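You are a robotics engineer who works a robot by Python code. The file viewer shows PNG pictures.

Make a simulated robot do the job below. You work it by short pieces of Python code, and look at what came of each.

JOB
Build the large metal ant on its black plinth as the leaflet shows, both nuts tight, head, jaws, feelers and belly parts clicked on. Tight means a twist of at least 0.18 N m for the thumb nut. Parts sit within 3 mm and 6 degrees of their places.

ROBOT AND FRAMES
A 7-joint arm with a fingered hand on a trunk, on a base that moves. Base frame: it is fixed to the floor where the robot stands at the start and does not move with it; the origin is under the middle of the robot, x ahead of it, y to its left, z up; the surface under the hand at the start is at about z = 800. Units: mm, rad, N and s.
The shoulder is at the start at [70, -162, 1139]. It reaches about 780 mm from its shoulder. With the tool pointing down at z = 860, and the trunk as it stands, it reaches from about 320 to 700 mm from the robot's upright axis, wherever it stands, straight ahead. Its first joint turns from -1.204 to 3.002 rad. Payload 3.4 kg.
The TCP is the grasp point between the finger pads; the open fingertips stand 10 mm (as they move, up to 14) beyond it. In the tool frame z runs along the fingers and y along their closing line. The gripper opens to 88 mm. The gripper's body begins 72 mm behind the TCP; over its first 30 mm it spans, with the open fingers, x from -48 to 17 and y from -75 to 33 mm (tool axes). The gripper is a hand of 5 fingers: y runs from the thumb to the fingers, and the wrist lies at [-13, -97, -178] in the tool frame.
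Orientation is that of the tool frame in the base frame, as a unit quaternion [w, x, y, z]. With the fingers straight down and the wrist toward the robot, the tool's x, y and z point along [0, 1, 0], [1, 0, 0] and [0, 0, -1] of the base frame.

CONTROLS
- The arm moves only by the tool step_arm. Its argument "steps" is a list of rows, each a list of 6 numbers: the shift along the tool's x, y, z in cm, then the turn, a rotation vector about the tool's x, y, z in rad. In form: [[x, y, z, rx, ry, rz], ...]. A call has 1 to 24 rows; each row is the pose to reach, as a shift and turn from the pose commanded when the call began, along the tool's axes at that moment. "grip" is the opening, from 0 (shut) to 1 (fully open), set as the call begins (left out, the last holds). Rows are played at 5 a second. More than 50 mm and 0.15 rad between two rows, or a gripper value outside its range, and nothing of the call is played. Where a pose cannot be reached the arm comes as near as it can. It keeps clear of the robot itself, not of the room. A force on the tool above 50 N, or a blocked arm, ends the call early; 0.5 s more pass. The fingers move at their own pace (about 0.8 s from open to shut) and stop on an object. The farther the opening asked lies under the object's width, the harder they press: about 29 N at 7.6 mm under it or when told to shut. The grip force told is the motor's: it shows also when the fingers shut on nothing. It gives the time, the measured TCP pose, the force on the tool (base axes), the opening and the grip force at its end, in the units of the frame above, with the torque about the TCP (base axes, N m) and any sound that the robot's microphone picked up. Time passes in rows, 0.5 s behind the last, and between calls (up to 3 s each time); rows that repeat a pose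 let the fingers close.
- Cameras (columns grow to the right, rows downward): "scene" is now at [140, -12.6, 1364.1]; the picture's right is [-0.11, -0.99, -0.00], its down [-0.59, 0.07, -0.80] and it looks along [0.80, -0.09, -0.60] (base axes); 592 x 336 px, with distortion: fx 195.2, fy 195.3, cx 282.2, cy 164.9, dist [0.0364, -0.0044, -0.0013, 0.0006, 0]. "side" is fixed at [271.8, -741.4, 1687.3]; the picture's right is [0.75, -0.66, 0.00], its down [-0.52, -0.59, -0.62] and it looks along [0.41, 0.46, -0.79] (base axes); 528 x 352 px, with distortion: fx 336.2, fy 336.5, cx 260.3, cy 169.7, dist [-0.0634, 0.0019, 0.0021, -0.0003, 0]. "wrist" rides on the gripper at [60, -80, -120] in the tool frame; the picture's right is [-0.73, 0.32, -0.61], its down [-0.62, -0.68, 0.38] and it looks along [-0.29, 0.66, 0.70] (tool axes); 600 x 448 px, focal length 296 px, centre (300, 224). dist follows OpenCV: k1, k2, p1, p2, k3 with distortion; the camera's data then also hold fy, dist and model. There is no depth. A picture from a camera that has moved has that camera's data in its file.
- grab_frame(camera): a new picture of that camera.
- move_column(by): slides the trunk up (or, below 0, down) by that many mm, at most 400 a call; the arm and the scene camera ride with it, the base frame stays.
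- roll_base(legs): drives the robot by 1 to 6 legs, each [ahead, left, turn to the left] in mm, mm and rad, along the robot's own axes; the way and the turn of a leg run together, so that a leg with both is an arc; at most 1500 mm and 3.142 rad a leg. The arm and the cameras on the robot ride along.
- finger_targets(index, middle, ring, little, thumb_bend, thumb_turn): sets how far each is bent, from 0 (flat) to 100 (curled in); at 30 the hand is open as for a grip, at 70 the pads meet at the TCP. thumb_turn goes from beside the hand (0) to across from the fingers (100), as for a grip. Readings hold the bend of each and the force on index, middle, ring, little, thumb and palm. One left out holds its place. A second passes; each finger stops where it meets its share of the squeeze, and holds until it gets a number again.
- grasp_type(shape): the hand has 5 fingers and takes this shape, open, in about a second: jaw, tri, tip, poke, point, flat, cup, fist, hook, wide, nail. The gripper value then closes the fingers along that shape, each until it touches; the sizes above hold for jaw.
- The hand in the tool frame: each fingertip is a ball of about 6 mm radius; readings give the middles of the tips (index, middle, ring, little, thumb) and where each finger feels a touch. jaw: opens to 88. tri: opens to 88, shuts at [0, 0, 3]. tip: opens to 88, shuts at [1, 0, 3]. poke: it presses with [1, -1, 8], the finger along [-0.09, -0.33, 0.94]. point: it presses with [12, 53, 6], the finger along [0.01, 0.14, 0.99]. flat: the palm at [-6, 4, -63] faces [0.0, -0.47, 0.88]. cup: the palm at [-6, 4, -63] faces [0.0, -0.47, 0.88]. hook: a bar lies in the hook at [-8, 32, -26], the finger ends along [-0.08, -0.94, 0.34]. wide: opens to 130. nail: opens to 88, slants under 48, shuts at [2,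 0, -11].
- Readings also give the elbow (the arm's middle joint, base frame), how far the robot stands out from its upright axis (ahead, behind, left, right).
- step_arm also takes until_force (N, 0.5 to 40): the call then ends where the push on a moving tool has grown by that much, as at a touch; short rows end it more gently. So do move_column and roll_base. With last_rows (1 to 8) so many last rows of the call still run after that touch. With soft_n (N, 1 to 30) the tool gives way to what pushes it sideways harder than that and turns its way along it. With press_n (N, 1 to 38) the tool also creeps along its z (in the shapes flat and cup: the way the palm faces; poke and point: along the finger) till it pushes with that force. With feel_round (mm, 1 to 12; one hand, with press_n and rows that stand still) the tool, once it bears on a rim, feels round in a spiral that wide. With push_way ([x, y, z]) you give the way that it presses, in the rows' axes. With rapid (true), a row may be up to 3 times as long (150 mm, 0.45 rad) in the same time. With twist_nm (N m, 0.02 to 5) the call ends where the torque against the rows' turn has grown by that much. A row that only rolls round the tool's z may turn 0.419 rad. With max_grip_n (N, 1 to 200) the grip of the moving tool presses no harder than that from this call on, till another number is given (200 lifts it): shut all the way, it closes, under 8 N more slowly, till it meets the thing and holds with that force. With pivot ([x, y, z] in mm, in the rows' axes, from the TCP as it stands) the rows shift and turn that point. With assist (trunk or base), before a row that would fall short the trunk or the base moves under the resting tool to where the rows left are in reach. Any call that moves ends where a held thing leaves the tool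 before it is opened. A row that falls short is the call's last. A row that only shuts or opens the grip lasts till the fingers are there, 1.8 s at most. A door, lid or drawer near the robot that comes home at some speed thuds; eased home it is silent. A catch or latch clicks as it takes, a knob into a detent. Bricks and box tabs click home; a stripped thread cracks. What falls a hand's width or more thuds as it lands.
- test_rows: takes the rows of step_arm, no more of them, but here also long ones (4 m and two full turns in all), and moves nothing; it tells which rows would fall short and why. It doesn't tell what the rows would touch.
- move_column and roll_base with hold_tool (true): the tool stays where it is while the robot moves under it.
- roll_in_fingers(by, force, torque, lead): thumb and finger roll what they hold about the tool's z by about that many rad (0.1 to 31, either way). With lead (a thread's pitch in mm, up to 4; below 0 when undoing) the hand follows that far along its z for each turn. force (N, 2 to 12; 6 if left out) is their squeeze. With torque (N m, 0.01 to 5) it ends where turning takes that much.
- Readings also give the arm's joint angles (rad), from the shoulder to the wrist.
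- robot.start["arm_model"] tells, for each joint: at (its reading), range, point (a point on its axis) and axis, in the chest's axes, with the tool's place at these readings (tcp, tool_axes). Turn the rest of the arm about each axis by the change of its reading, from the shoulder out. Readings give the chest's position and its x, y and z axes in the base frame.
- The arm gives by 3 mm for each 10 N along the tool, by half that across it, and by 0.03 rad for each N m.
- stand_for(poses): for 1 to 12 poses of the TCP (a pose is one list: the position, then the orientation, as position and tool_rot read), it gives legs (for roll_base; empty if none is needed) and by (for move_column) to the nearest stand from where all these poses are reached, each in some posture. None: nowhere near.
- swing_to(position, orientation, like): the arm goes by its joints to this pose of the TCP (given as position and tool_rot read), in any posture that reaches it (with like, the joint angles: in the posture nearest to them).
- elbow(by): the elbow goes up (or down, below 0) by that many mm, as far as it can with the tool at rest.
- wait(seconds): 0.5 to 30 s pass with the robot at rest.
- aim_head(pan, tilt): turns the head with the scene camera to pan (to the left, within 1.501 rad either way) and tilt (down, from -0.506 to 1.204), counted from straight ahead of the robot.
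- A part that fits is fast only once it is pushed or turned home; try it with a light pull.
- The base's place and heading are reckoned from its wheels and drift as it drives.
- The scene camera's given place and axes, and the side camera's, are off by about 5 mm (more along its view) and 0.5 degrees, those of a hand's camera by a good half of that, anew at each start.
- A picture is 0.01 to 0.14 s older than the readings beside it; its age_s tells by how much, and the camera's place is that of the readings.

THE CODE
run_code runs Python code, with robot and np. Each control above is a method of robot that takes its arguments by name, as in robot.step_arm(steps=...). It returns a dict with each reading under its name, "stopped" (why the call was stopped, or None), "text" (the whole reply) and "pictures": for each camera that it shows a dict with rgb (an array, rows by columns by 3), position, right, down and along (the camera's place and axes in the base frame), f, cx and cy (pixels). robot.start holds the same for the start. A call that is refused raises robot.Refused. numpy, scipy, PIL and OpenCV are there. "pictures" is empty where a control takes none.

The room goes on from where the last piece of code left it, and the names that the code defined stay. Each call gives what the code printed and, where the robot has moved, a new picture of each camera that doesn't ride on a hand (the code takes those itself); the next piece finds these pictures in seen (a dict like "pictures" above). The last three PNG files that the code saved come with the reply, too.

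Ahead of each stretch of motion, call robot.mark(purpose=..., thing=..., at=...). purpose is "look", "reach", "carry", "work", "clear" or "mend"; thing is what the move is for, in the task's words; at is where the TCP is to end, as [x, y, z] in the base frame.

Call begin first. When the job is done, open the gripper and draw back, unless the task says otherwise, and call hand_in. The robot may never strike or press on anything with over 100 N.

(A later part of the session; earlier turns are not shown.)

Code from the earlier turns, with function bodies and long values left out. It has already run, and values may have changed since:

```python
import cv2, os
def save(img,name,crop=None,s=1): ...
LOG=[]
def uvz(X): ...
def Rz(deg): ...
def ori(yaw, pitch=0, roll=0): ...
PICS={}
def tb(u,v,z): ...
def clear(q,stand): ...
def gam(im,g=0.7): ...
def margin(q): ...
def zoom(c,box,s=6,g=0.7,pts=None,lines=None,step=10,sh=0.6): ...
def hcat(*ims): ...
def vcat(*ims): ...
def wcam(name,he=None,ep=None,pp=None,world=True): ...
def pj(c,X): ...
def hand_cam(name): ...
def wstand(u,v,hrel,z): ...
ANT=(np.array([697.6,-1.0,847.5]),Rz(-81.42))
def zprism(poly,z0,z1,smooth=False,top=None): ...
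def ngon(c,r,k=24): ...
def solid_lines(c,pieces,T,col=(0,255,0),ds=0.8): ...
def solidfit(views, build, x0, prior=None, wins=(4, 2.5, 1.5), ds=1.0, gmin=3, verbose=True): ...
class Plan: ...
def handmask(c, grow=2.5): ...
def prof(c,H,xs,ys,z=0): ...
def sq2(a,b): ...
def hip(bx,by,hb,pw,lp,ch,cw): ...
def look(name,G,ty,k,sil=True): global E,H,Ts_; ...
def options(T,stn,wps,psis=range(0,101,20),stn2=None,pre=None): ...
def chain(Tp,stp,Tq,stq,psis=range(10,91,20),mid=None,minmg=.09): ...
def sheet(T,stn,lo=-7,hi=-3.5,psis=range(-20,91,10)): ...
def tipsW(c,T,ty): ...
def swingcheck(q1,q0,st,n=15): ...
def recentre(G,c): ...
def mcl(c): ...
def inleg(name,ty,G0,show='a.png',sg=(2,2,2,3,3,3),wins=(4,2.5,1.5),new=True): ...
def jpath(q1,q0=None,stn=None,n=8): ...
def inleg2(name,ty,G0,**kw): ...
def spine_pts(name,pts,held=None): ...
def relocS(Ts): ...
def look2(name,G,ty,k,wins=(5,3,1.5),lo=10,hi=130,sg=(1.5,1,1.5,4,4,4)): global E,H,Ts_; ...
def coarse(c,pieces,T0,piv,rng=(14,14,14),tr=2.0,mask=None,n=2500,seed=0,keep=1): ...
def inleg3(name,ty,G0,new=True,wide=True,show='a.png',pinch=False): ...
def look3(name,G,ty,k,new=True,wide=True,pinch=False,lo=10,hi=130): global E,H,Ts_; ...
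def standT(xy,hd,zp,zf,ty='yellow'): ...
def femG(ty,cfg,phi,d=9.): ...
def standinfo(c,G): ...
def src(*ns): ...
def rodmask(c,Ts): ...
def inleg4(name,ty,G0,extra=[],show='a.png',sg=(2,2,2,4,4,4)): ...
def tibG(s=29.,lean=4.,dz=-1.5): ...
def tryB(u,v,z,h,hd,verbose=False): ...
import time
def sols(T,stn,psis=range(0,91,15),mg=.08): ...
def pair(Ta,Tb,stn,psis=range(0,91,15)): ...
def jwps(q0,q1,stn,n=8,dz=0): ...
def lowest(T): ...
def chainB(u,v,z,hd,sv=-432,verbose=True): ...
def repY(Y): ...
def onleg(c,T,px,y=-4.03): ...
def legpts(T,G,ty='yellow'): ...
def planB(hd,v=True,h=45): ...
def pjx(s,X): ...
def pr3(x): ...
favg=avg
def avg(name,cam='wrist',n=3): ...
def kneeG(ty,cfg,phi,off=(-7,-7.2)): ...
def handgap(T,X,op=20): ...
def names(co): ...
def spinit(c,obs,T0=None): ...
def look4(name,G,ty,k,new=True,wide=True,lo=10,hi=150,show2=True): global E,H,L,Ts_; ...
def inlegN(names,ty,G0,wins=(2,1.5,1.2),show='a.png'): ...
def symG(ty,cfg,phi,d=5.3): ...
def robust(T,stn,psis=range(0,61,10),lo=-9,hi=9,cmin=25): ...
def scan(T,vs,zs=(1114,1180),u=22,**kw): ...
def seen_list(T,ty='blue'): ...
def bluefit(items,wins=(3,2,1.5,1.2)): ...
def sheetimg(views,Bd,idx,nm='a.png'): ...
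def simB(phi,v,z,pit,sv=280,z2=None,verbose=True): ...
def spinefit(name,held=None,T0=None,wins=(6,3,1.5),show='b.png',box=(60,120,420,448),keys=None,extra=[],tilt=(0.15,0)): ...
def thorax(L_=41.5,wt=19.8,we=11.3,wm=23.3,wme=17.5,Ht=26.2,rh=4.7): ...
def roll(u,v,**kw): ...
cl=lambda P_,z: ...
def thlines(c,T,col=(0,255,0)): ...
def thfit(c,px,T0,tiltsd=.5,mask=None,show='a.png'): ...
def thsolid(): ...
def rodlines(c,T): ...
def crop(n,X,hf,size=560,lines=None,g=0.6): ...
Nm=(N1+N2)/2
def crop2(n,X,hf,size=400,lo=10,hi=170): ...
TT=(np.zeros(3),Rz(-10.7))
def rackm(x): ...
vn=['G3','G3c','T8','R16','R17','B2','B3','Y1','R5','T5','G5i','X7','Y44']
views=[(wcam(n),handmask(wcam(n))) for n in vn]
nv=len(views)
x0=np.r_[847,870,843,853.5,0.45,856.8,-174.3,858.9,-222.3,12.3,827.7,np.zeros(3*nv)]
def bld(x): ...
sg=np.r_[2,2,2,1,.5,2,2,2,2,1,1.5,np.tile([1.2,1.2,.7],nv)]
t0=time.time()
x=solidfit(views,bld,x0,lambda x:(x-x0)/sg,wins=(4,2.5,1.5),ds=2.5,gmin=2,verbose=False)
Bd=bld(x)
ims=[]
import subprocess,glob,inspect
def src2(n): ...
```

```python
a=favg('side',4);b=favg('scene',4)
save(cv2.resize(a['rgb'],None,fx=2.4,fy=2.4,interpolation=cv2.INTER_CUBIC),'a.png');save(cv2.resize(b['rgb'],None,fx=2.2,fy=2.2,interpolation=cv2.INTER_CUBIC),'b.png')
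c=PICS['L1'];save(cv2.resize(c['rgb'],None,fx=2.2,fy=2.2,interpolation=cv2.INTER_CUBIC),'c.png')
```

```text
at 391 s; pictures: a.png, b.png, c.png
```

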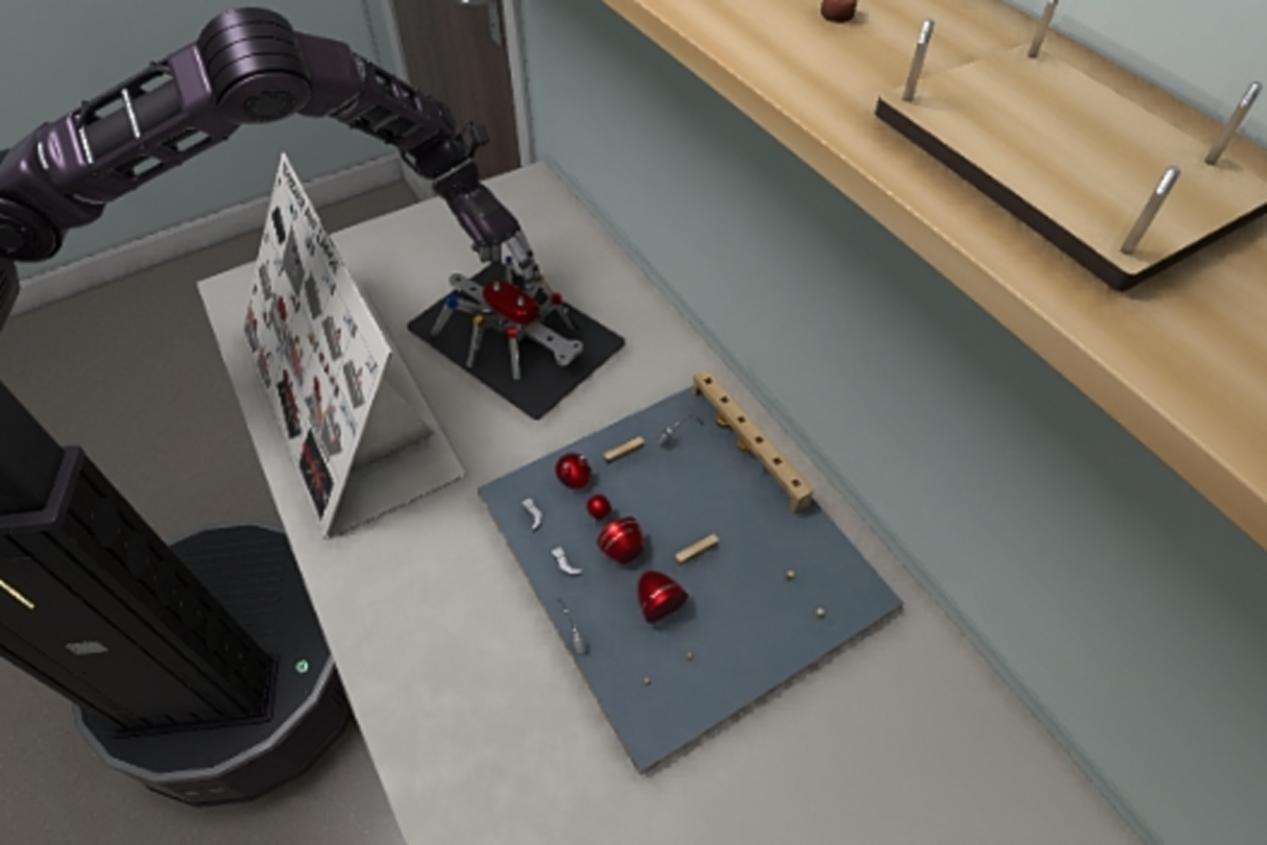

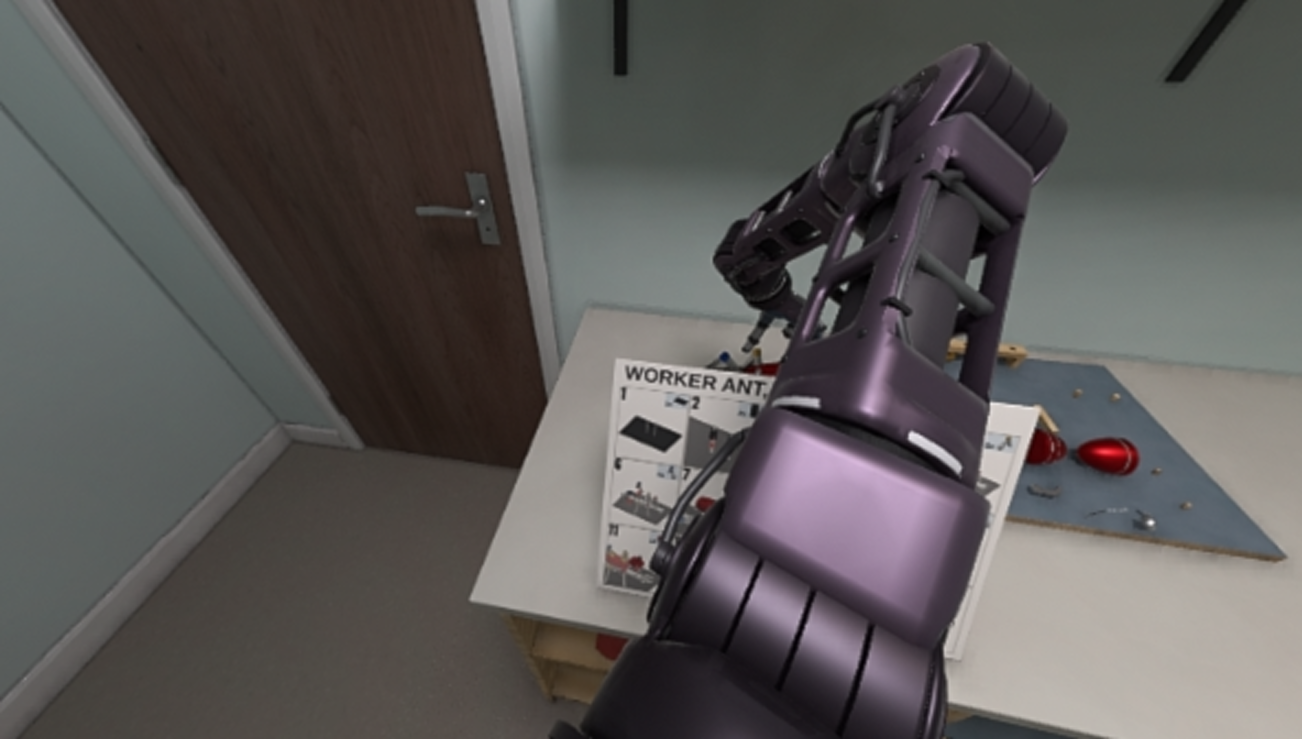

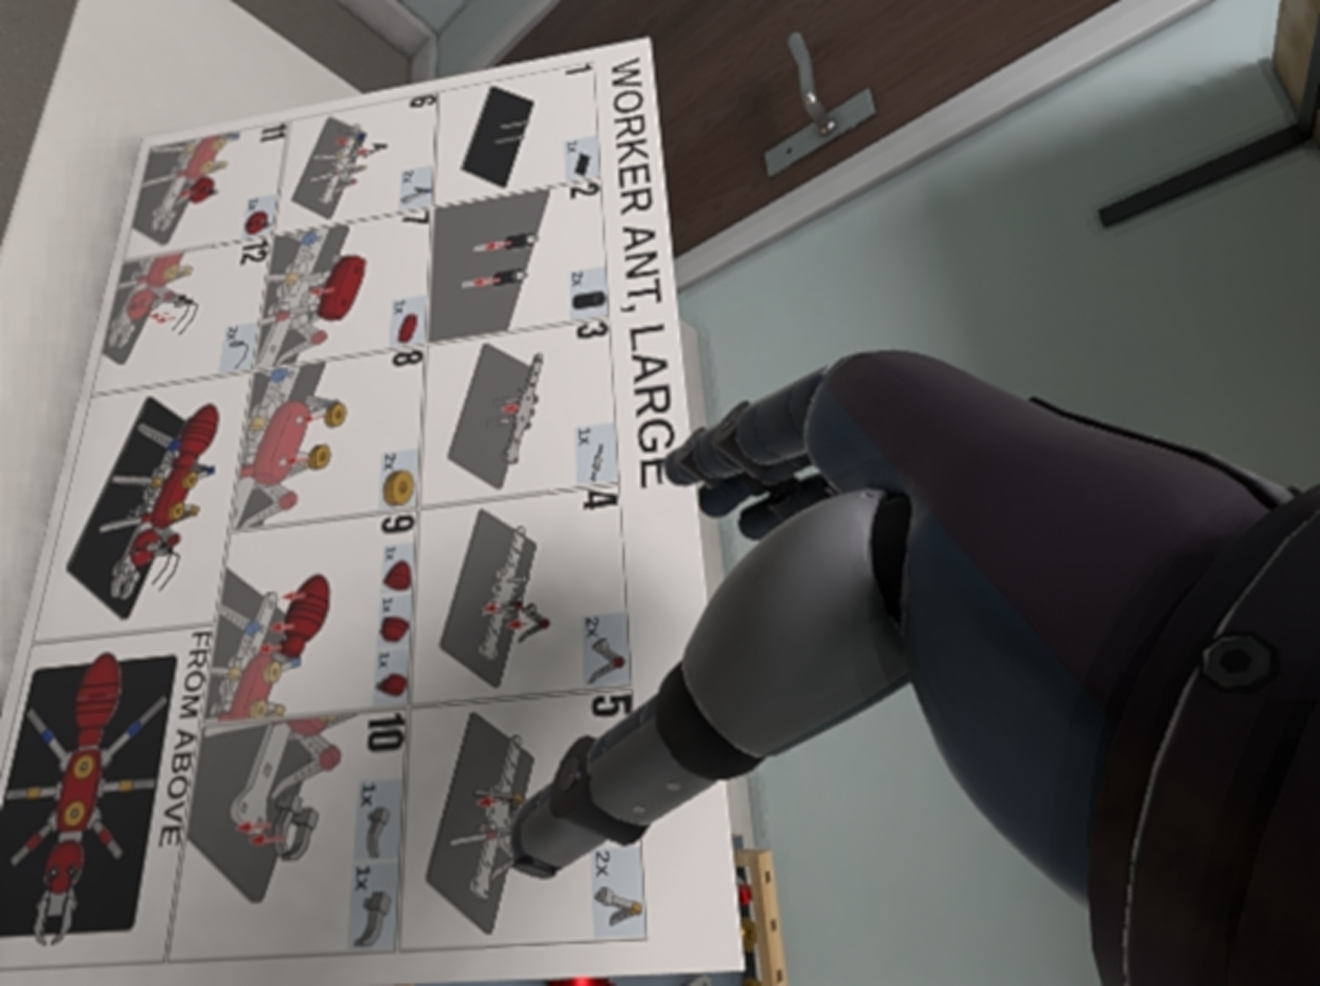

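```python
N1=tb(858.4,-173.6,820);N2=tb(860.1,-221.8,820)
res=[]
for n in PICS:
    try:
        c=wcam(n)
    except Exception as e: continue
    if c['rgb'].shape[:2]!=(448,600): continue
    X=(N1+N2)/2;d=(X-c['position'])@c['M']
    if d[2]<50: continue
    p=pj(c,X)
    if 0<p[0]<600 and 0<p[1]<448:
        res.append((np.linalg.norm(d),n,p.round(),uvz(c['position']).round()))
res.sort(key=lambda a:a[0])
for r in res[:45]: print(round(r[0]),*r[1:])
```

```text
206 G3b [224.  90.] [ 699. -232.  945.]
206 G3 [224.  88.] [ 699. -233.  945.]
219 G3c [214. 106.] [ 697. -233.  962.]
236 T8 [197. 127.] [ 697. -233.  988.]
300 B4 [297. 126.] [ 607. -188.  982.]
302 G1 [456. 381.] [ 591. -178.  959.]
303 B3 [300. 125.] [ 603. -187.  981.]
316 T6 [58. 53.] [ 637. -259. 1036.]
321 T5 [424. 387.] [ 590. -173.  992.]
328 B2 [272. 153.] [ 604. -182. 1025.]
328 R5 [ 59. 130.] [ 672. -147. 1085.]
342 G5i [226. 117.] [ 600. -234. 1041.]
343 Y1 [282. 266.] [ 639. -309. 1059.]
350 G1b [374. 382.] [ 591. -178. 1044.]
374 T7 [309. 173.] [ 600. -346. 1046.]
375 T4 [282. 166.] [ 597.  -79. 1061.]
376 T2 [286. 169.] [ 599.  -75. 1061.]
376 T3 [288. 172.] [ 598.  -72. 1061.]
377 Y6 [257. 263.] [ 640. -411. 1041.]
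419 R6 [257. 134.] [ 667.   64. 1085.]
466 R9 [428. 187.] [ 607.  144. 1010.]
466 R10 [426. 189.] [ 607.  143. 1013.]
468 R14 [415. 191.] [611. 159. 994.]
468 R8 [424. 190.] [ 607.  145. 1017.]
471 R7 [417. 190.] [ 611.  141. 1032.]
472 R13 [411. 194.] [ 612.  160. 1003.]
473 R12 [409. 194.] [ 611.  160. 1005.]
475 R11 [407. 195.] [ 610.  160. 1009.]
480 X7 [325.  59.] [714. 224. 999.]
482 R15 [358. 276.] [ 603.  129. 1066.]
494 Y44 [236.  30.] [ 699.  211. 1048.]
495 T1 [229. 143.] [ 502. -166. 1162.]
498 X6 [306.  80.] [ 714.  224. 1041.]
500 Y27 [526. 263.] [ 540. -557.  957.]
502 Y29 [498. 252.] [ 536. -563.  942.]
504 Y30 [498. 252.] [ 535. -564.  941.]
506 Y38 [225.  90.] [ 667.  200. 1066.]
508 Y31 [489. 256.] [ 534. -563.  957.]
510 X8 [299.  92.] [ 716.  226. 1064.]
511 Y24 [532. 252.] [ 540. -575.  949.]
511 Y28 [485. 254.] [ 535. -567.  960.]
511 P13 [452. 355.] [ 602.  205. 1002.]
512 P12 [451. 355.] [ 601.  205. 1002.]
513 Y25 [524. 254.] [ 540. -575.  958.]
513 X5 [291.  94.] [ 710.  222. 1075.]
at 391 s; pictures: none, as the robot has not moved
```

```python
X=(N1+N2)/2
save(hcat(crop('G3b',X,70,size=700),crop('B4',X,50,size=700)),'a.png')
save(hcat(crop('B3',X,50,size=700),crop('G1',X,50,size=700)),'b.png')
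save(cv2.resize(gam(PICS['G3b']['rgb'],0.6),None,fx=2.2,fy=2.2,interpolation=cv2.INTER_CUBIC),'c.png')
```

```text
at 391 s; pictures: a.png, b.png, c.png
```

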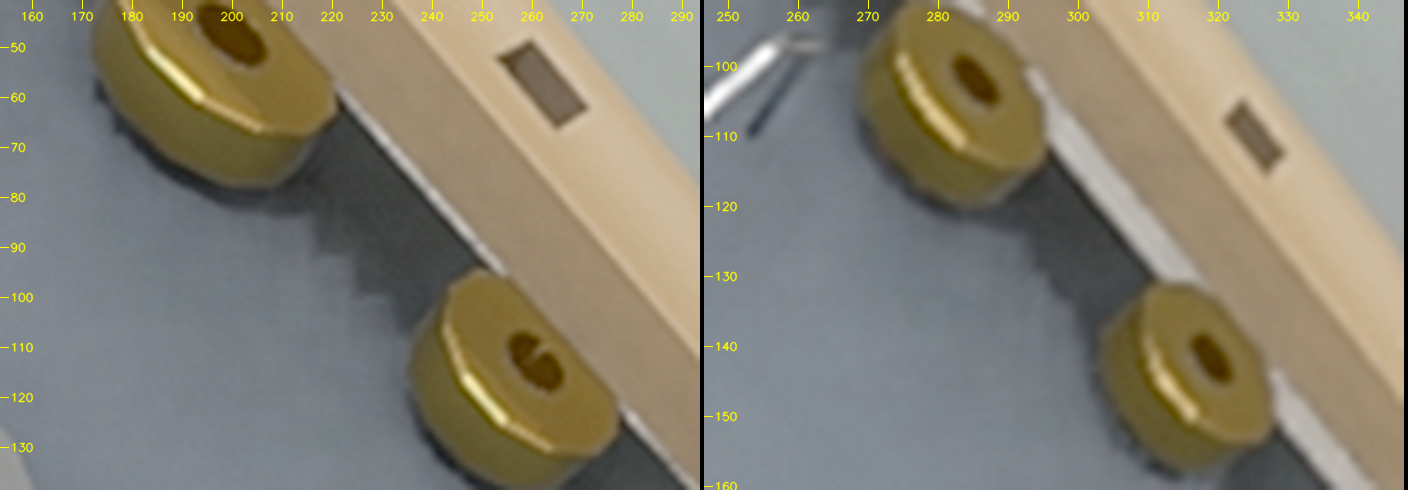

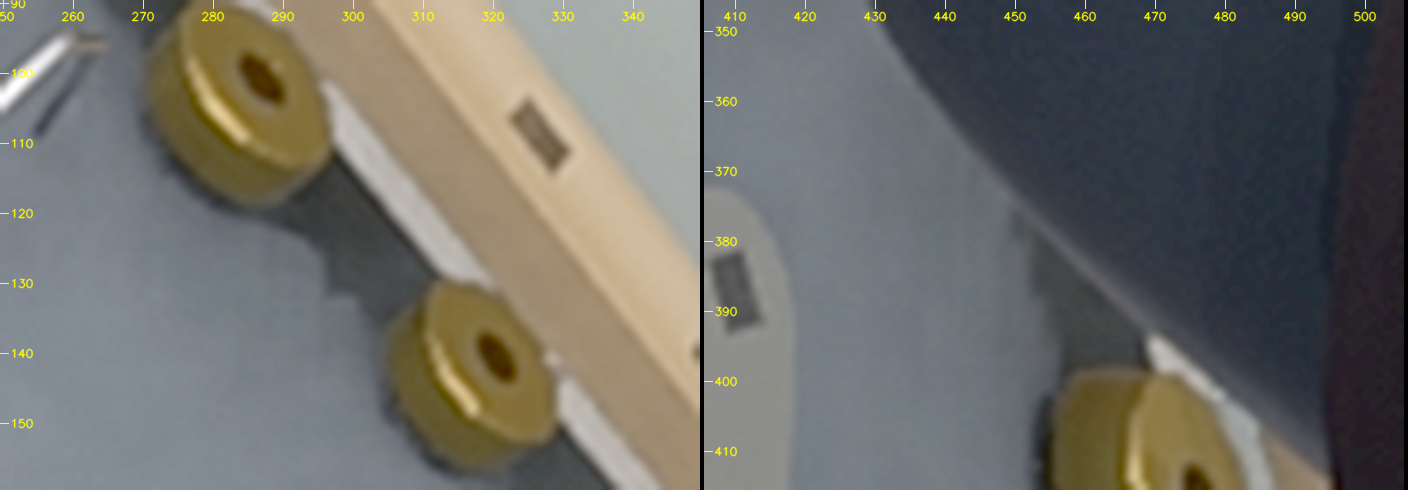

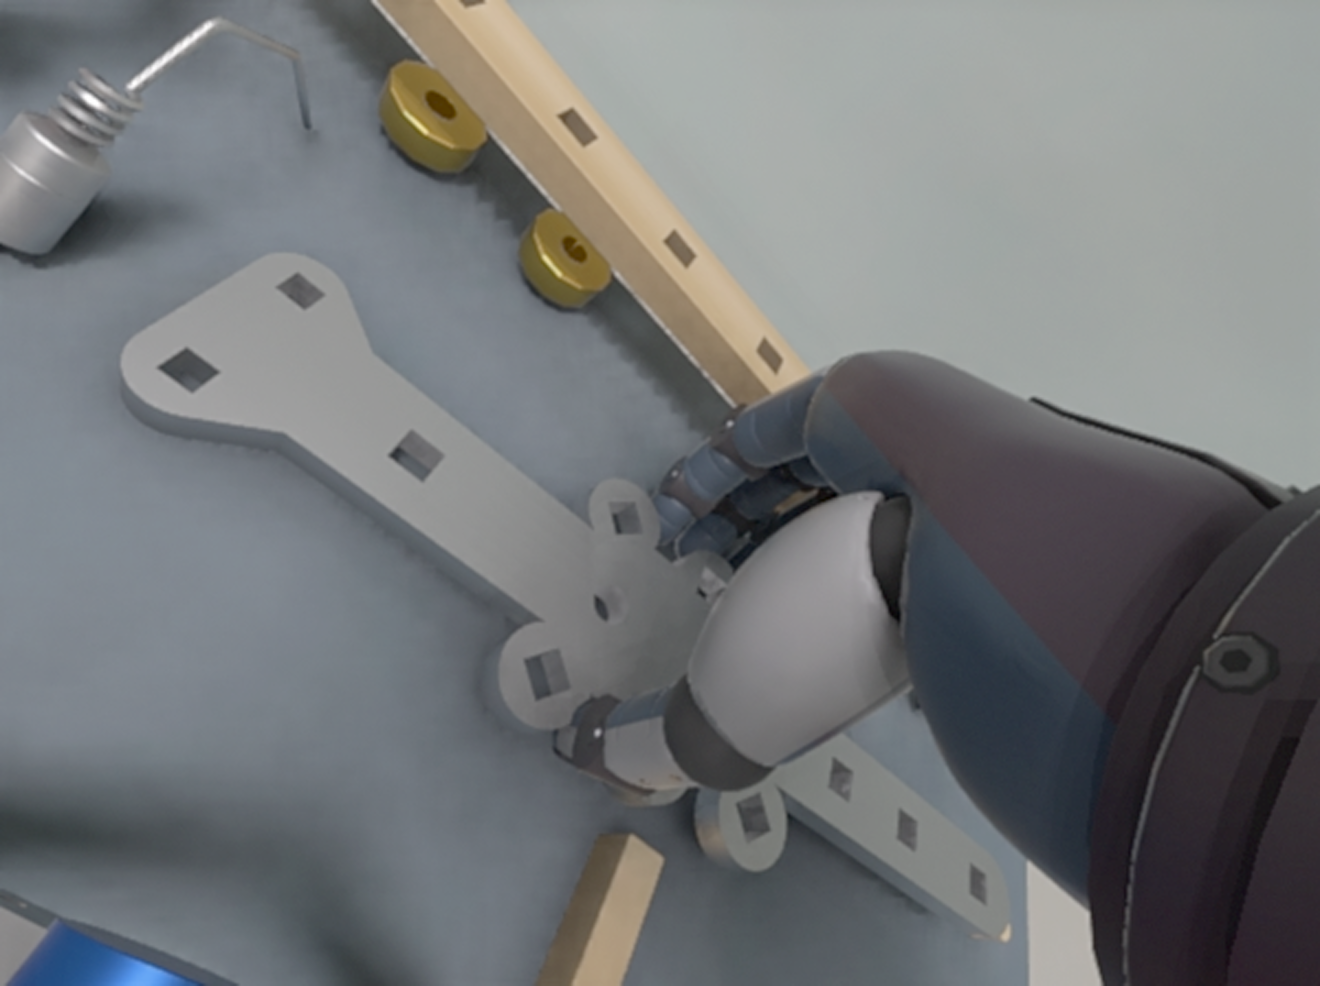

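```python
print(len(LOG),type(LOG[0]))
seen_=set()
for l in LOG:
    d=l if isinstance(l,dict) else l[1]
    if 'fingertips' in d:
        k=(d['shape'],int(d['bend'][0]//3),int(d['bend'][4]//6))
        if k not in seen_:
            seen_.add(k);print(d['shape'],d['gripper_width'],d['bend'],d['fingertips'])
```

```text
186 <class 'tuple'>
jaw 87.9 [30.0, 30.0, 30.0, 30.0, 30.0, 97.0] [[5.3, 49.2, 2.2], [-9.3, 49.8, 2.9], [-23.0, 49.5, 0.0], [-35.7, 48.1, -15.6], [0.2, -50.8, 0.4]]
tri 86.5 [31.0, 30.0, 93.0, 93.0, 30.0, 97.0] [[6.8, 49.0, 1.5], [-7.6, 49.8, 2.8], [-21.5, -7.1, -44.1], [-30.5, -7.1, -48.5], [0.2, -50.8, 0.4]]
tri 33.7 [54.0, 54.0, 95.0, 96.0, 55.0, 100.0] [[6.8, 22.7, 3.8], [-7.7, 22.7, 2.3], [-21.6, -5.1, -46.4], [-29.7, -7.2, -52.1], [-0.1, -23.7, 3.6]]
tri 11.7 [66.0, 68.0, 95.0, 96.0, 61.0, 100.0] [[6.7, 10.5, 2.9], [-6.7, 7.3, 3.9], [-21.6, -5.1, -46.4], [-29.7, -7.2, -52.1], [0.0, -16.4, 1.8]]
tri 6.9 [64.0, 70.0, 98.0, 99.0, 64.0, 100.0] [[7.8, 10.1, 4.1], [-7.6, 6.7, 1.5], [-20.7, -5.5, -50.3], [-30.6, -7.0, -55.1], [-0.3, -11.4, 1.8]]
tri 6.3 [66.0, 69.0, 99.0, 100.0, 66.0, 100.0] [[7.7, 9.2, 4.2], [-7.0, 8.5, 3.2], [-21.1, -4.8, -51.7], [-31.4, -6.0, -56.8], [0.4, -11.7, 3.0]]
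tri 29.5 [57.0, 57.0, 95.0, 96.0, 56.0, 100.0] [[6.8, 21.1, 2.5], [-7.1, 19.9, 3.0], [-20.3, -5.9, -46.3], [-31.5, -6.6, -52.0], [-0.5, -20.9, 1.8]]
jaw 66.1 [40.0, 40.0, 40.0, 40.0, 40.0, 99.0] [[4.3, 38.6, 3.0], [-8.5, 38.9, 2.0], [-23.8, 38.4, -0.3], [-35.9, 40.0, -12.2], [0.2, -39.8, 1.7]]
jaw 44.6 [51.0, 48.0, 49.0, 55.0, 50.0, 100.0] [[5.1, 27.5, 3.3], [-8.5, 30.0, 3.0], [-23.0, 28.6, -0.2], [-36.2, 24.1, -9.2], [0.6, -28.6, 1.8]]
jaw 41.9 [54.0, 48.0, 49.0, 56.0, 52.0, 100.0] [[4.1, 23.9, 2.4], [-9.2, 30.4, 4.3], [-23.0, 28.6, -0.2], [-36.2, 24.1, -9.2], [0.8, -28.8, 3.4]]
jaw 40.9 [54.0, 48.0, 50.0, 56.0, 54.0, 100.0] [[5.1, 22.8, 3.0], [-9.1, 30.2, 2.9], [-23.0, 28.6, -0.2], [-35.5, 23.2, -10.5], [0.6, -28.2, 2.7]]
jaw 60.8 [44.0, 43.0, 40.0, 41.0, 43.0, 99.0] [[4.3, 34.1, 3.7], [-8.4, 35.2, 3.0], [-23.1, 39.4, -0.3], [-36.1, 39.9, -12.3], [-0.3, -33.9, 1.7]]
tri 68.6 [40.0, 40.0, 95.0, 96.0, 38.0, 99.0] [[7.6, 37.8, 4.1], [-6.7, 39.3, 4.1], [-20.8, -5.4, -45.6], [-31.4, -6.9, -52.7], [-0.2, -38.4, 3.4]]
tri 61.0 [43.0, 43.0, 98.0, 99.0, 42.0, 99.0] [[6.4, 35.6, 3.3], [-7.8, 36.3, 3.0], [-21.7, -5.9, -51.8], [-29.2, -6.3, -55.8], [0.6, -38.3, 2.2]]
tri 45.5 [51.0, 49.0, 100.0, 100.0, 49.0, 100.0] [[7.4, 26.8, 2.8], [-7.8, 30.2, 2.9], [-20.6, -4.8, -54.9], [-31.1, -3.8, -58.5], [-0.4, -31.1, 2.5]]
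tri 47.9 [51.0, 49.0, 100.0, 100.0, 47.0, 100.0] [[6.3, 27.5, 2.9], [-7.9, 28.8, 2.6], [-21.4, -4.2, -52.1], [-30.1, -5.7, -56.2], [-0.4, -33.3, 2.9]]
tri 46.3 [50.0, 49.0, 100.0, 100.0, 48.0, 100.0] [[6.3, 27.5, 2.9], [-8.0, 29.8, 3.0], [-21.5, -3.9, -54.3], [-31.3, -4.8, -58.9], [0.4, -30.8, 3.0]]
tri 55.4 [46.0, 45.0, 95.0, 96.0, 44.0, 99.0] [[7.0, 33.4, 3.1], [-8.0, 33.1, 3.4], [-20.9, -5.7, -46.5], [-31.0, -7.0, -50.7], [0.5, -32.7, 3.8]]
tri 49.2 [48.0, 48.0, 95.0, 96.0, 47.0, 100.0] [[7.8, 30.0, 3.1], [-7.4, 29.8, 2.4], [-20.5, -5.8, -46.6], [-30.4, -7.8, -51.1], [0.6, -31.2, 2.8]]
tri 2.4 [69.0, 69.0, 100.0, 100.0, 66.0, 100.0] [[8.9, 5.1, 3.3], [-6.3, 5.9, 3.1], [-21.1, -5.8, -52.2], [-30.4, -6.8, -57.0], [0.5, -10.6, 2.0]]
fingers 24.5 [58.0, 73.0, 100.0, 100.0, 58.0, 100.0] [[4.9, 17.3, 3.9], [-8.3, -0.7, 1.0], [-21.7, -3.7, -54.8], [-31.7, -5.6, -58.5], [0.1, -21.2, 2.1]]
tri 0.2 [72.0, 72.0, 100.0, 100.0, 67.0, 100.0] [[7.3, -4.8, 1.1], [-7.5, 2.1, 0.8], [-20.6, -3.8, -55.0], [-31.4, -3.9, -59.1], [-0.9, -7.5, 2.2]]
tri 21.4 [61.0, 61.0, 95.0, 96.0, 60.0, 100.0] [[7.1, 16.4, 2.5], [-7.3, 16.7, 2.2], [-20.9, -5.8, -46.0], [-29.3, -7.5, -52.4], [-0.1, -18.0, 2.0]]
tri 5.8 [71.0, 71.0, 96.0, 97.0, 64.0, 100.0] [[6.7, 3.8, 2.9], [-7.8, 3.5, 3.9], [-20.6, -5.6, -47.1], [-31.3, -7.0, -53.0], [-0.2, -13.8, 2.5]]
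tri 22.1 [59.0, 59.0, 95.0, 96.0, 60.0, 100.0] [[6.5, 17.8, 4.1], [-8.8, 17.6, 2.7], [-20.7, -5.8, -46.0], [-31.1, -6.3, -52.1], [-0.1, -17.3, 3.0]]
fingers 91.7 [25.0, 25.0, 95.0, 97.0, 22.0, 97.0] [[6.8, 54.9, 0.6], [-9.6, 56.6, 2.7], [-21.2, -5.4, -47.1], [-31.3, -6.9, -51.9], [0.8, -52.1, 1.6]]
fingers 94.6 [24.0, 25.0, 100.0, 100.0, 13.0, 97.0] [[6.4, 57.2, -1.2], [-8.7, 57.2, 1.6], [-21.7, -3.6, -55.1], [-31.5, -4.0, -59.9], [-2.0, -51.8, -0.1]]
at 391 s; pictures: none, as the robot has not moved
```

```python
for n in ['L1','G3b','X8','B21','Y43']:
    r=PICS[n]['r'];print(n,r['shape'],r['bend'],r['fingertips'][:2])
# side-rectified view of the index finger: plane x=10 in tool frame
ims=[]
for n in ['L1','G3b','X8','Y43']:
    c=hand_cam(n)
    ys=np.arange(-20,80,1/5);zs=np.arange(-80,20,1/5)
    Yg,Zg=np.meshgrid(ys,zs);P=np.stack([np.full_like(Yg,10.),Yg,Zg],-1).reshape(-1,3)
    uv=pj(c,P).reshape(len(zs),len(ys),2).astype(np.float32)
    im=np.ascontiguousarray(gam(cv2.remap(c['rgb'],uv[...,0],uv[...,1],cv2.INTER_CUBIC),0.55))
    for y in range(-20,80,10): cv2.line(im,((y+20)*5,0),((y+20)*5,500),(255,255,0),1) if y%20==0 else None;cv2.putText(im,str(y),((y+20)*5,12),0,.4,(255,255,0))
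    for z in range(-80,20,20): cv2.line(im,(0,(z+80)*5),(500,(z+80)*5),(255,255,0),1);cv2.putText(im,str(z),(0,(z+80)*5+12),0,.4,(255,255,0))
    t=c['r']['fingertips'][0];cv2.circle(im,(int((t[1]+20)*5),int((t[2]+80)*5)),30,(0,255,0),1)
    ims.append(im)
save(vcat(hcat(*ims[:2]),hcat(*ims[2:])),'a.png')
save(cv2.resize(gam(PICS['T1']['rgb'],0.7),None,fx=2.2,fy=2.2,interpolation=cv2.INTER_CUBIC),'b.png')
save(cv2.resize(gam(PICS['R5']['rgb'],0.7),None,fx=2.2,fy=2.2,interpolation=cv2.INTER_CUBIC),'c.png')
```

```text
L1 jaw [30.0, 30.0, 30.0, 30.0, 30.0, 97.0] [[5.3, 49.2, 2.2], [-9.3, 49.8, 2.9]]
G3b jaw [51.0, 48.0, 49.0, 55.0, 50.0, 100.0] [[5.1, 27.5, 3.3], [-8.5, 30.0, 3.0]]
X8 fingers [24.0, 25.0, 100.0, 100.0, 13.0, 97.0] [[6.4, 57.2, -1.2], [-8.7, 57.2, 1.6]]
B21 tri [55.0, 55.0, 95.0, 97.0, 56.0, 100.0] [[7.4, 23.9, 2.5], [-6.8, 23.6, 4.9]]
Y43 tri [70.0, 69.0, 100.0, 100.0, 67.0, 100.0] [[9.4, 4.5, 2.7], [-5.1, 7.5, 3.1]]
at 391 s; pictures: a.png, b.png, c.png
```

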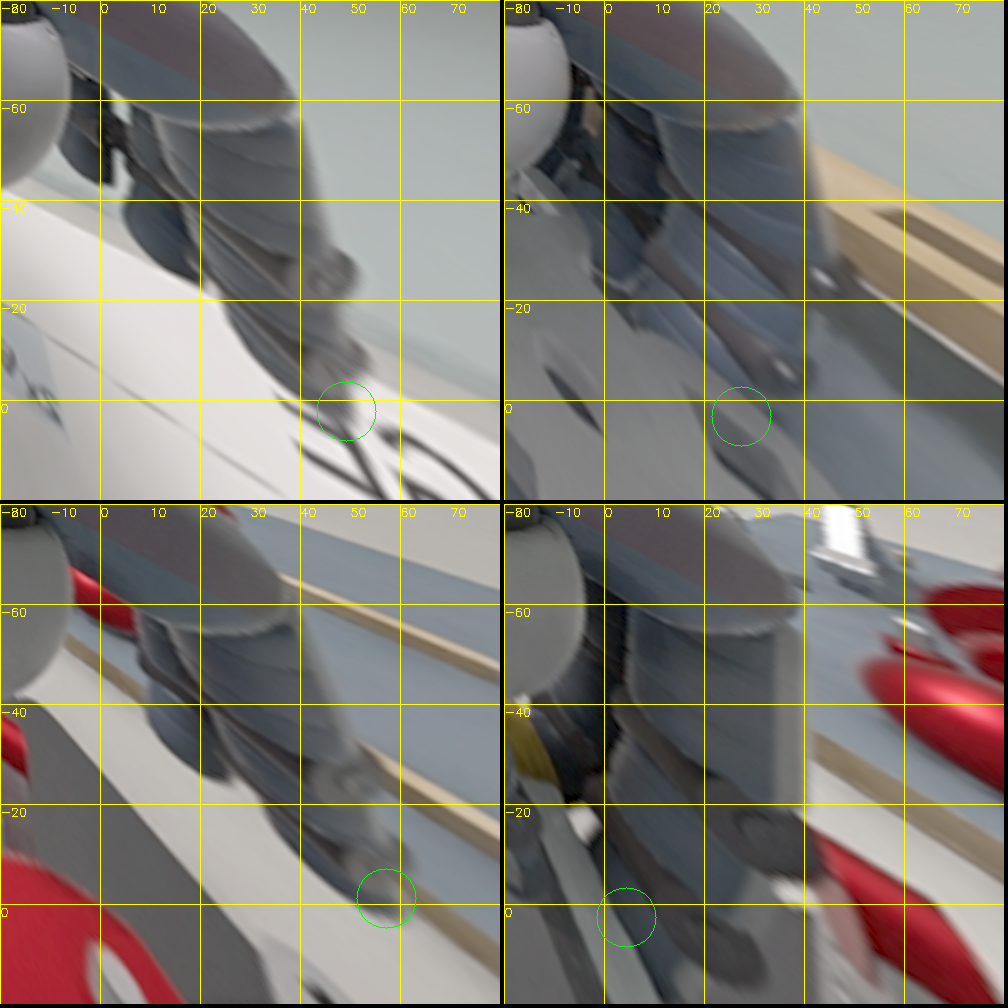

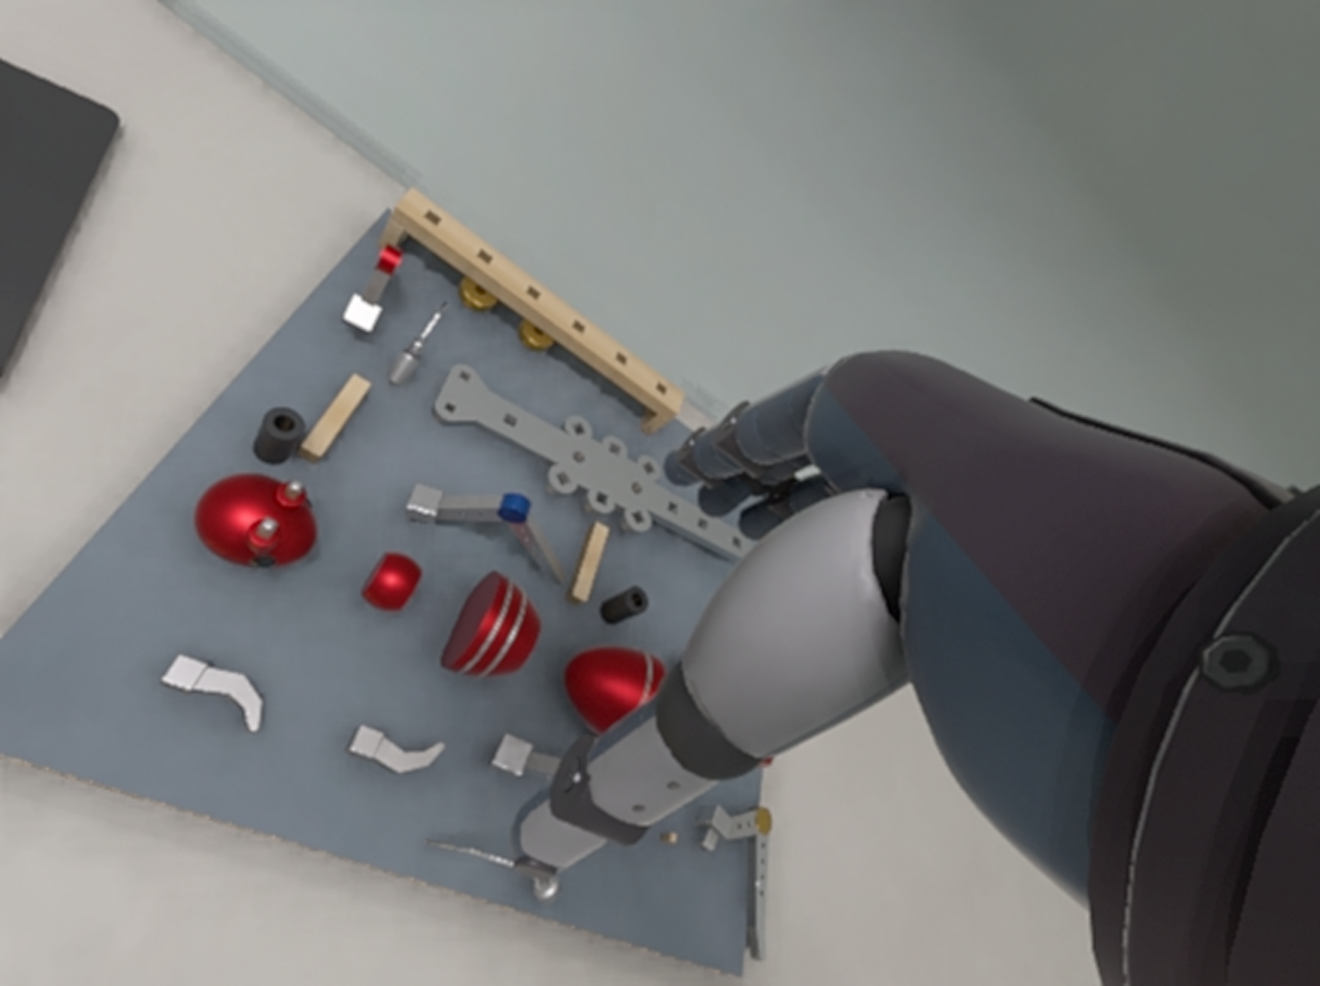

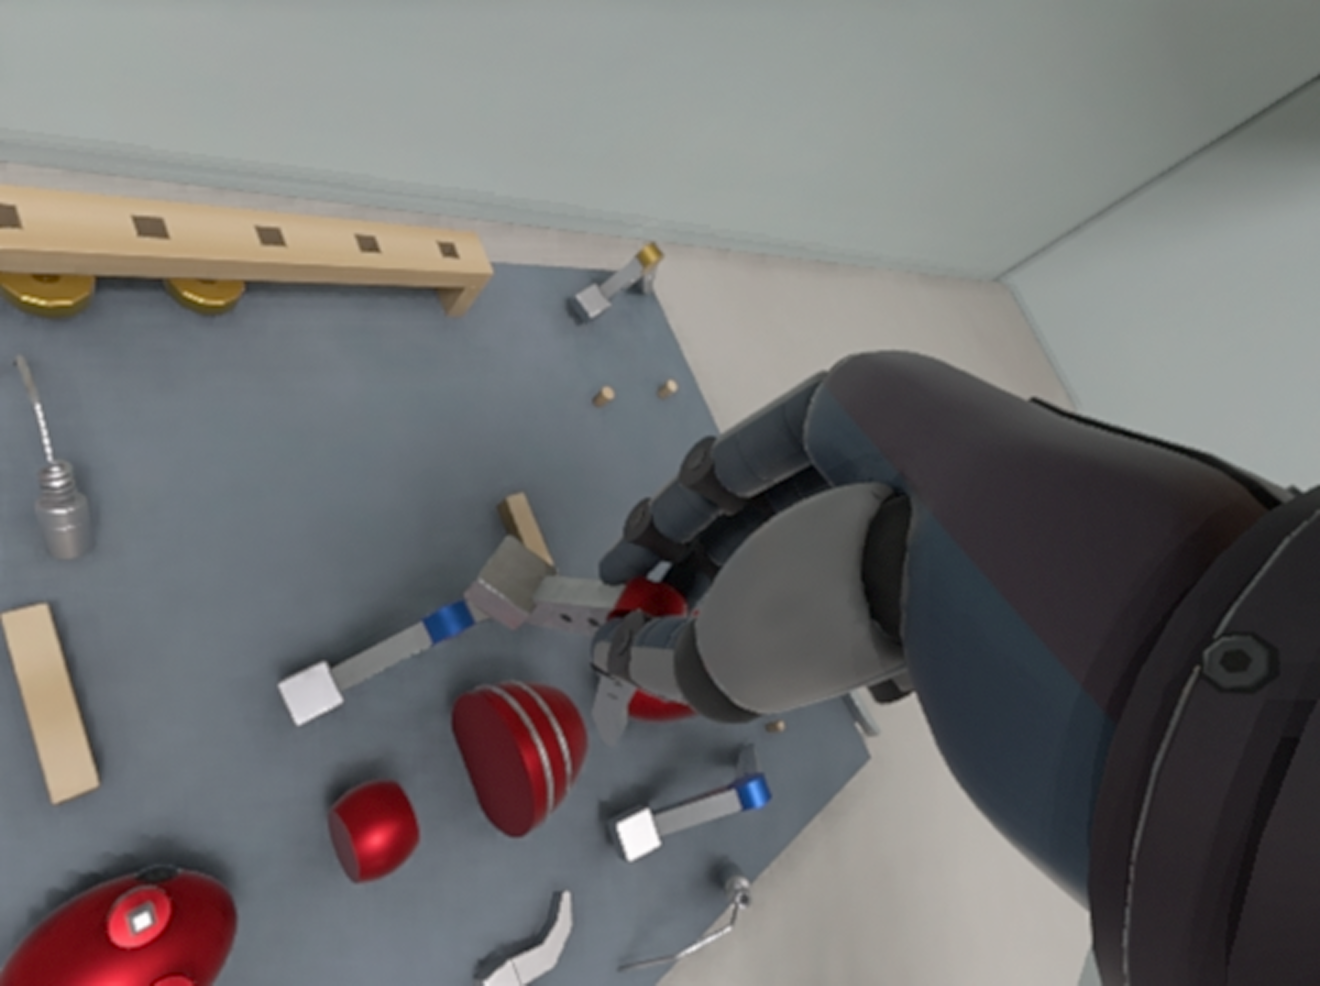

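```python
for yaw,rl in ((-100.7,45),(79.3,-52)):
    print('yaw',yaw)
    for nv in (-173.6,-221.8):
        T=(tb(853,nv,823),ori(yaw,0,rl))
        print(' nut',nv,'lowest',lowest(T))
        for v in (-500,-400,-300,-200,-100,0,100):
            for z in (1050,1114,1180):
                stn=wstand(22,v,64,z);S=sols(T,stn,psis=range(-30,121,15))
                S=[(s[0],s[1]) for s in S]
                good=[(ps,q) for ps,q in S if clear(q,stn)>20]
                if good:
                    good.sort(key=lambda a:-margin(a[1]));ps,q=good[0]
                    if nv==-173.6: print('  ',v,z,len(good),'psi',ps,q,'mg %.2f'%margin(q),'clr',round(clear(q,stn)),'w %.1f'%(q[4]+q[6]))
```

```text
yaw -100.7
 nut -173.6 lowest 836
   -200 1050 3 psi 60 [ 1.51  1.16 -2.07  0.76 -2.2   1.26 -0.27] mg 0.15 clr 92 w -2.5
   -200 1114 12 psi 45 [ 1.28  1.01 -2.15  0.49 -1.99  1.08 -0.25] mg 0.19 clr 54 w -2.2
   -100 1050 6 psi 60 [ 1.65  1.42 -2.21  0.93 -2.27  1.17 -0.28] mg 0.24 clr 59 w -2.5
   -100 1114 9 psi 45 [ 1.31  1.28 -2.15  0.75 -2.12  0.99 -0.18] mg 0.42 clr 34 w -2.3
 nut -221.8 lowest 836
yaw 79.3
 nut -173.6 lowest 826
   -400 1050 11 psi 60 [ 1.51  1.14 -2.07  0.72 -0.45  0.19  1.25] mg 0.42 clr 271 w 0.8
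   -400 1114 13 psi 30 [ 1.33  0.93 -2.44  0.41 -2.29 -0.33 -2.74] mg 0.11 clr 236 w -5.0
   -300 1050 10 psi 75 [ 0.99  1.42 -1.32  0.91 -0.8   0.27  1.3 ] mg 0.61 clr 253 w 0.5
   -300 1114 10 psi 60 [ 1.04  1.29 -1.64  0.72  0.2   0.26  0.47] mg 0.42 clr 236 w 0.7
   -200 1050 15 psi 45 [-0.55  1.68 -0.25  0.9   0.55  0.42  0.29] mg 0.60 clr 180 w 0.8
   -200 1114 10 psi 45 [ 0.94  1.43 -1.78  0.7   0.61  0.48  0.19] mg 0.40 clr 172 w 0.8
   -100 1050 18 psi 15 [-0.74  1.69 -0.57  0.65  1.04  0.82  0.17] mg 0.35 clr 89 w 1.2
 nut -221.8 lowest 826
at 391 s; pictures: none, as the robot has not moved
```

```python
RODS=[ANT[0]+ANT[1]@np.array([x,0,50.]) for x in (24,-24)]
print([uvz(r) for r in RODS])
for v in (-150,-100,-50,0):
  for z in (1080,1114,1150,1180):
    stn=wstand(22,v,64,z);out=[]
    for l,T in (('lean2',(tb(853,-222,823),ori(-100.7,0,45))),('lean1',(tb(853,-180,823),ori(-100.7,0,45))),('pick',(tb(792,-250,824),ori(-10))),('rodF10',(RODS[0],ori(10))),('rodR10',(RODS[1],ori(10))),('rodR-20',(RODS[1],ori(-20))),('rodR40',(RODS[1],ori(40)))):
        S=sols(T,stn,psis=range(-30,91,10),mg=0.15)
        g=[(s[0],clear(s[1],stn),margin(s[1])) for s in S if clear(s[1],stn)>20 and -5<s[1][4]+s[1][6]<1.2]
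        out.append(l+(':%d..%d c%d'%(min(a[0] for a in g),max(a[0] for a in g),max(a[1] for a in g)) if g else ':-'))
    print(v,z,*out,sep='  ')
```

```text
[array([693.58, 105.88, 897.5 ]), array([677.73, 151.19, 897.5 ])]
-150  1080  lean2:50..80 c108  lean1:50..70 c80  pick:-30..90 c183  rodF10:-30..90 c46  rodR10:40..50 c36  rodR-20:-  rodR40:-30..90 c42
-150  1114  lean2:40..80 c98  lean1:40..80 c71  pick:-30..90 c187  rodF10:30..90 c53  rodR10:30..70 c42  rodR-20:60..60 c25  rodR40:40..90 c55
-150  1150  lean2:30..80 c77  lean1:30..80 c42  pick:0..90 c189  rodF10:20..90 c57  rodR10:60..80 c40  rodR-20:60..60 c30  rodR40:60..90 c50
-150  1180  lean2:-  lean1:-  pick:40..90 c186  rodF10:60..90 c51  rodR10:60..80 c43  rodR-20:60..70 c33  rodR40:60..90 c55
-100  1080  lean2:50..90 c83  lean1:50..80 c65  pick:-30..90 c151  rodF10:-30..80 c50  rodR10:-30..70 c40  rodR-20:40..60 c32  rodR40:-30..90 c45
-100  1114  lean2:40..80 c75  lean1:40..80 c53  pick:-30..90 c154  rodF10:-30..80 c55  rodR10:30..70 c45  rodR-20:30..50 c36  rodR40:-30..90 c60
-100  1150  lean2:30..80 c55  lean1:50..80 c34  pick:0..80 c154  rodF10:-30..90 c59  rodR10:20..80 c49  rodR-20:60..60 c36  rodR40:40..90 c65
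-100  1180  lean2:-  lean1:-  pick:-  rodF10:10..90 c62  rodR10:60..80 c46  rodR-20:60..70 c38  rodR40:20..90 c72
-50  1080  lean2:50..90 c55  lean1:50..90 c41  pick:-30..0 c69  rodF10:-30..70 c51  rodR10:-30..60 c42  rodR-20:30..60 c35  rodR40:-30..80 c50
-50  1114  lean2:40..80 c44  lean1:60..80 c29  pick:-30..0 c73  rodF10:-30..80 c56  rodR10:-30..70 c47  rodR-20:30..60 c40  rodR40:-30..80 c66
-50  1150  lean2:60..80 c23  lean1:-  pick:-  rodF10:-30..80 c61  rodR10:-30..80 c51  rodR-20:20..70 c43  rodR40:-30..80 c71
-50  1180  lean2:-  lean1:-  pick:0..0 c73  rodF10:-30..80 c64  rodR10:10..80 c53  rodR-20:20..70 c44  rodR40:0..90 c74
0  1080  lean2:80..80 c20  lean1:-  pick:-20..0 c35  rodF10:-30..60 c51  rodR10:-30..60 c43  rodR-20:-30..60 c37  rodR40:-30..20 c61
0  1114  lean2:-  lean1:-  pick:-10..0 c35  rodF10:-30..70 c56  rodR10:-30..70 c48  rodR-20:-30..70 c41  rodR40:-30..20 c67
0  1150  lean2:-  lean1:-  pick:-  rodF10:-30..70 c61  rodR10:-30..70 c51  rodR-20:-30..70 c43  rodR40:-30..70 c72
0  1180  lean2:-  lean1:-  pick:-  rodF10:-30..80 c65  rodR10:-30..80 c53  rodR-20:20..70 c44  rodR40:-30..70 c75
at 391 s; pictures: none, as the robot has not moved
```

```python
RL=ori(-100.7,0,45)
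P=Plan();P.rep('now')
P.stand(v=-100,u=22);P.stand(z=1130,v=None)
P1=P.copy()
P.go([(tb(770,-222,895),ori(-97,0,30)),(tb(820,-222,856),RL)],'pre2')
P.go([(tb(853,-222,823),RL)],'in2')
P.go([(tb(792,-262,823),RL)],'out2')
P.go([(tb(800,-240,850),RL),(tb(825,-185,851),RL),(tb(853,-180,823),RL)],'in1')
P.go([(tb(850,-212,823),RL),(tb(795,-214,823),RL)],'out1')
P.go([(tb(790,-220,860),ori(-60,0,22)),(tb(795,-214,850),ori(-10))],'top')
P.go([(tb(795,-214,824),ori(-10))],'pick')
P2=P.copy()
for yaw in (10,25,40):
    P=P2.copy();P.go([(tb(795,-214,900),ori(-10)),(RODS[1]+[0,-100,50],ori(yaw)),(RODS[1]+[0,0,30],ori(yaw)),(RODS[1],ori(yaw))],'rodR%d'%yaw)
```

```text
now       [ 0.01  2.04 -0.97  1.55 -1.57  1.07 -0.87] psi 31 clr 101 [681. 128. 946.] [-82.   0.   0.]
stand    ok clr 101 mg 0.34 |q6| 1.07 [ 0.01  2.04 -0.97  1.55 -1.57  1.07 -0.87] psi 31 clr 125 [ 685. -206.  946.] [-82.   0.   0.]
stand    ok clr 104 mg 0.34 |q6| 1.07 [ 0.01  2.04 -0.97  1.55 -1.57  1.07 -0.87] psi 31 clr 104 [ 685. -206.  898.] [-82.   0.   0.]
pre2     ok clr  99 mg 0.35 |q6| 0.96 [-0.08  1.62 -0.73  1.12 -2.28  1.04 -0.04] psi 46 clr 99 [ 820. -222.  856.] [-101.    0.   45.]
in2      ok clr  63 mg 0.32 |q6| 1.02 [ 0.22  1.32 -0.6   0.69 -2.55  1.02 -0.37] psi 74 clr 63 [ 853. -222.  823.] [-101.   -0.   45.]
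out2     ok clr  67 mg 0.33 |q6| 0.87 [-0.33  1.68 -0.8   1.21 -2.25  0.87  0.23] psi 27 clr 101 [ 792. -262.  823.] [-101.    0.   45.]
in1      ok clr  44 mg 0.10 |q6| 0.87 [ 0.31  1.21 -0.43  0.69 -2.76  1.13 -0.44] psi 91 clr 44 [ 853. -180.  823.] [-101.   -0.   45.]
out1     ok clr  46 mg 0.11 |q6| 1.07 [-0.47  1.6  -0.41  1.21 -2.33  1.07  0.11] psi 43 clr 92 [ 795. -214.  823.] [-101.    0.   45.]
top      ok clr  90 mg 0.12 |q6| 0.01 [-0.43  1.86 -1.03  1.01 -2.74 -0.22 -0.67] psi 6 clr 110 [ 795. -214.  850.] [-10.   0.  -0.]
pick     ok clr  99 mg 0.10 |q6| 0.20 [-0.54  1.79 -0.9   0.96 -2.76 -0.2  -0.67] psi 7 clr 99 [ 795. -214.  824.] [-10.   0.   0.]
rodR10   ok clr  47 mg 0.10 |q6| 0.00 [-0.82  2.45 -0.26  1.54 -1.82  0.25 -1.38] psi 13 clr 47 [678. 151. 898.] [10. -0.  0.]
rodR25   ok clr  55 mg 0.10 |q6| 0.01 [-0.82  2.44 -0.35  1.51 -2.67  0.01 -0.74] psi 9 clr 55 [678. 151. 898.] [25.  0. -0.]
rodR40   ok clr  67 mg 0.10 |q6| 0.12 [-0.78  2.31 -0.28  1.45 -2.7  -0.12 -1.05] psi 18 clr 67 [678. 151. 898.] [40. -0. -0.]
at 391 s; pictures: none, as the robot has not moved
```

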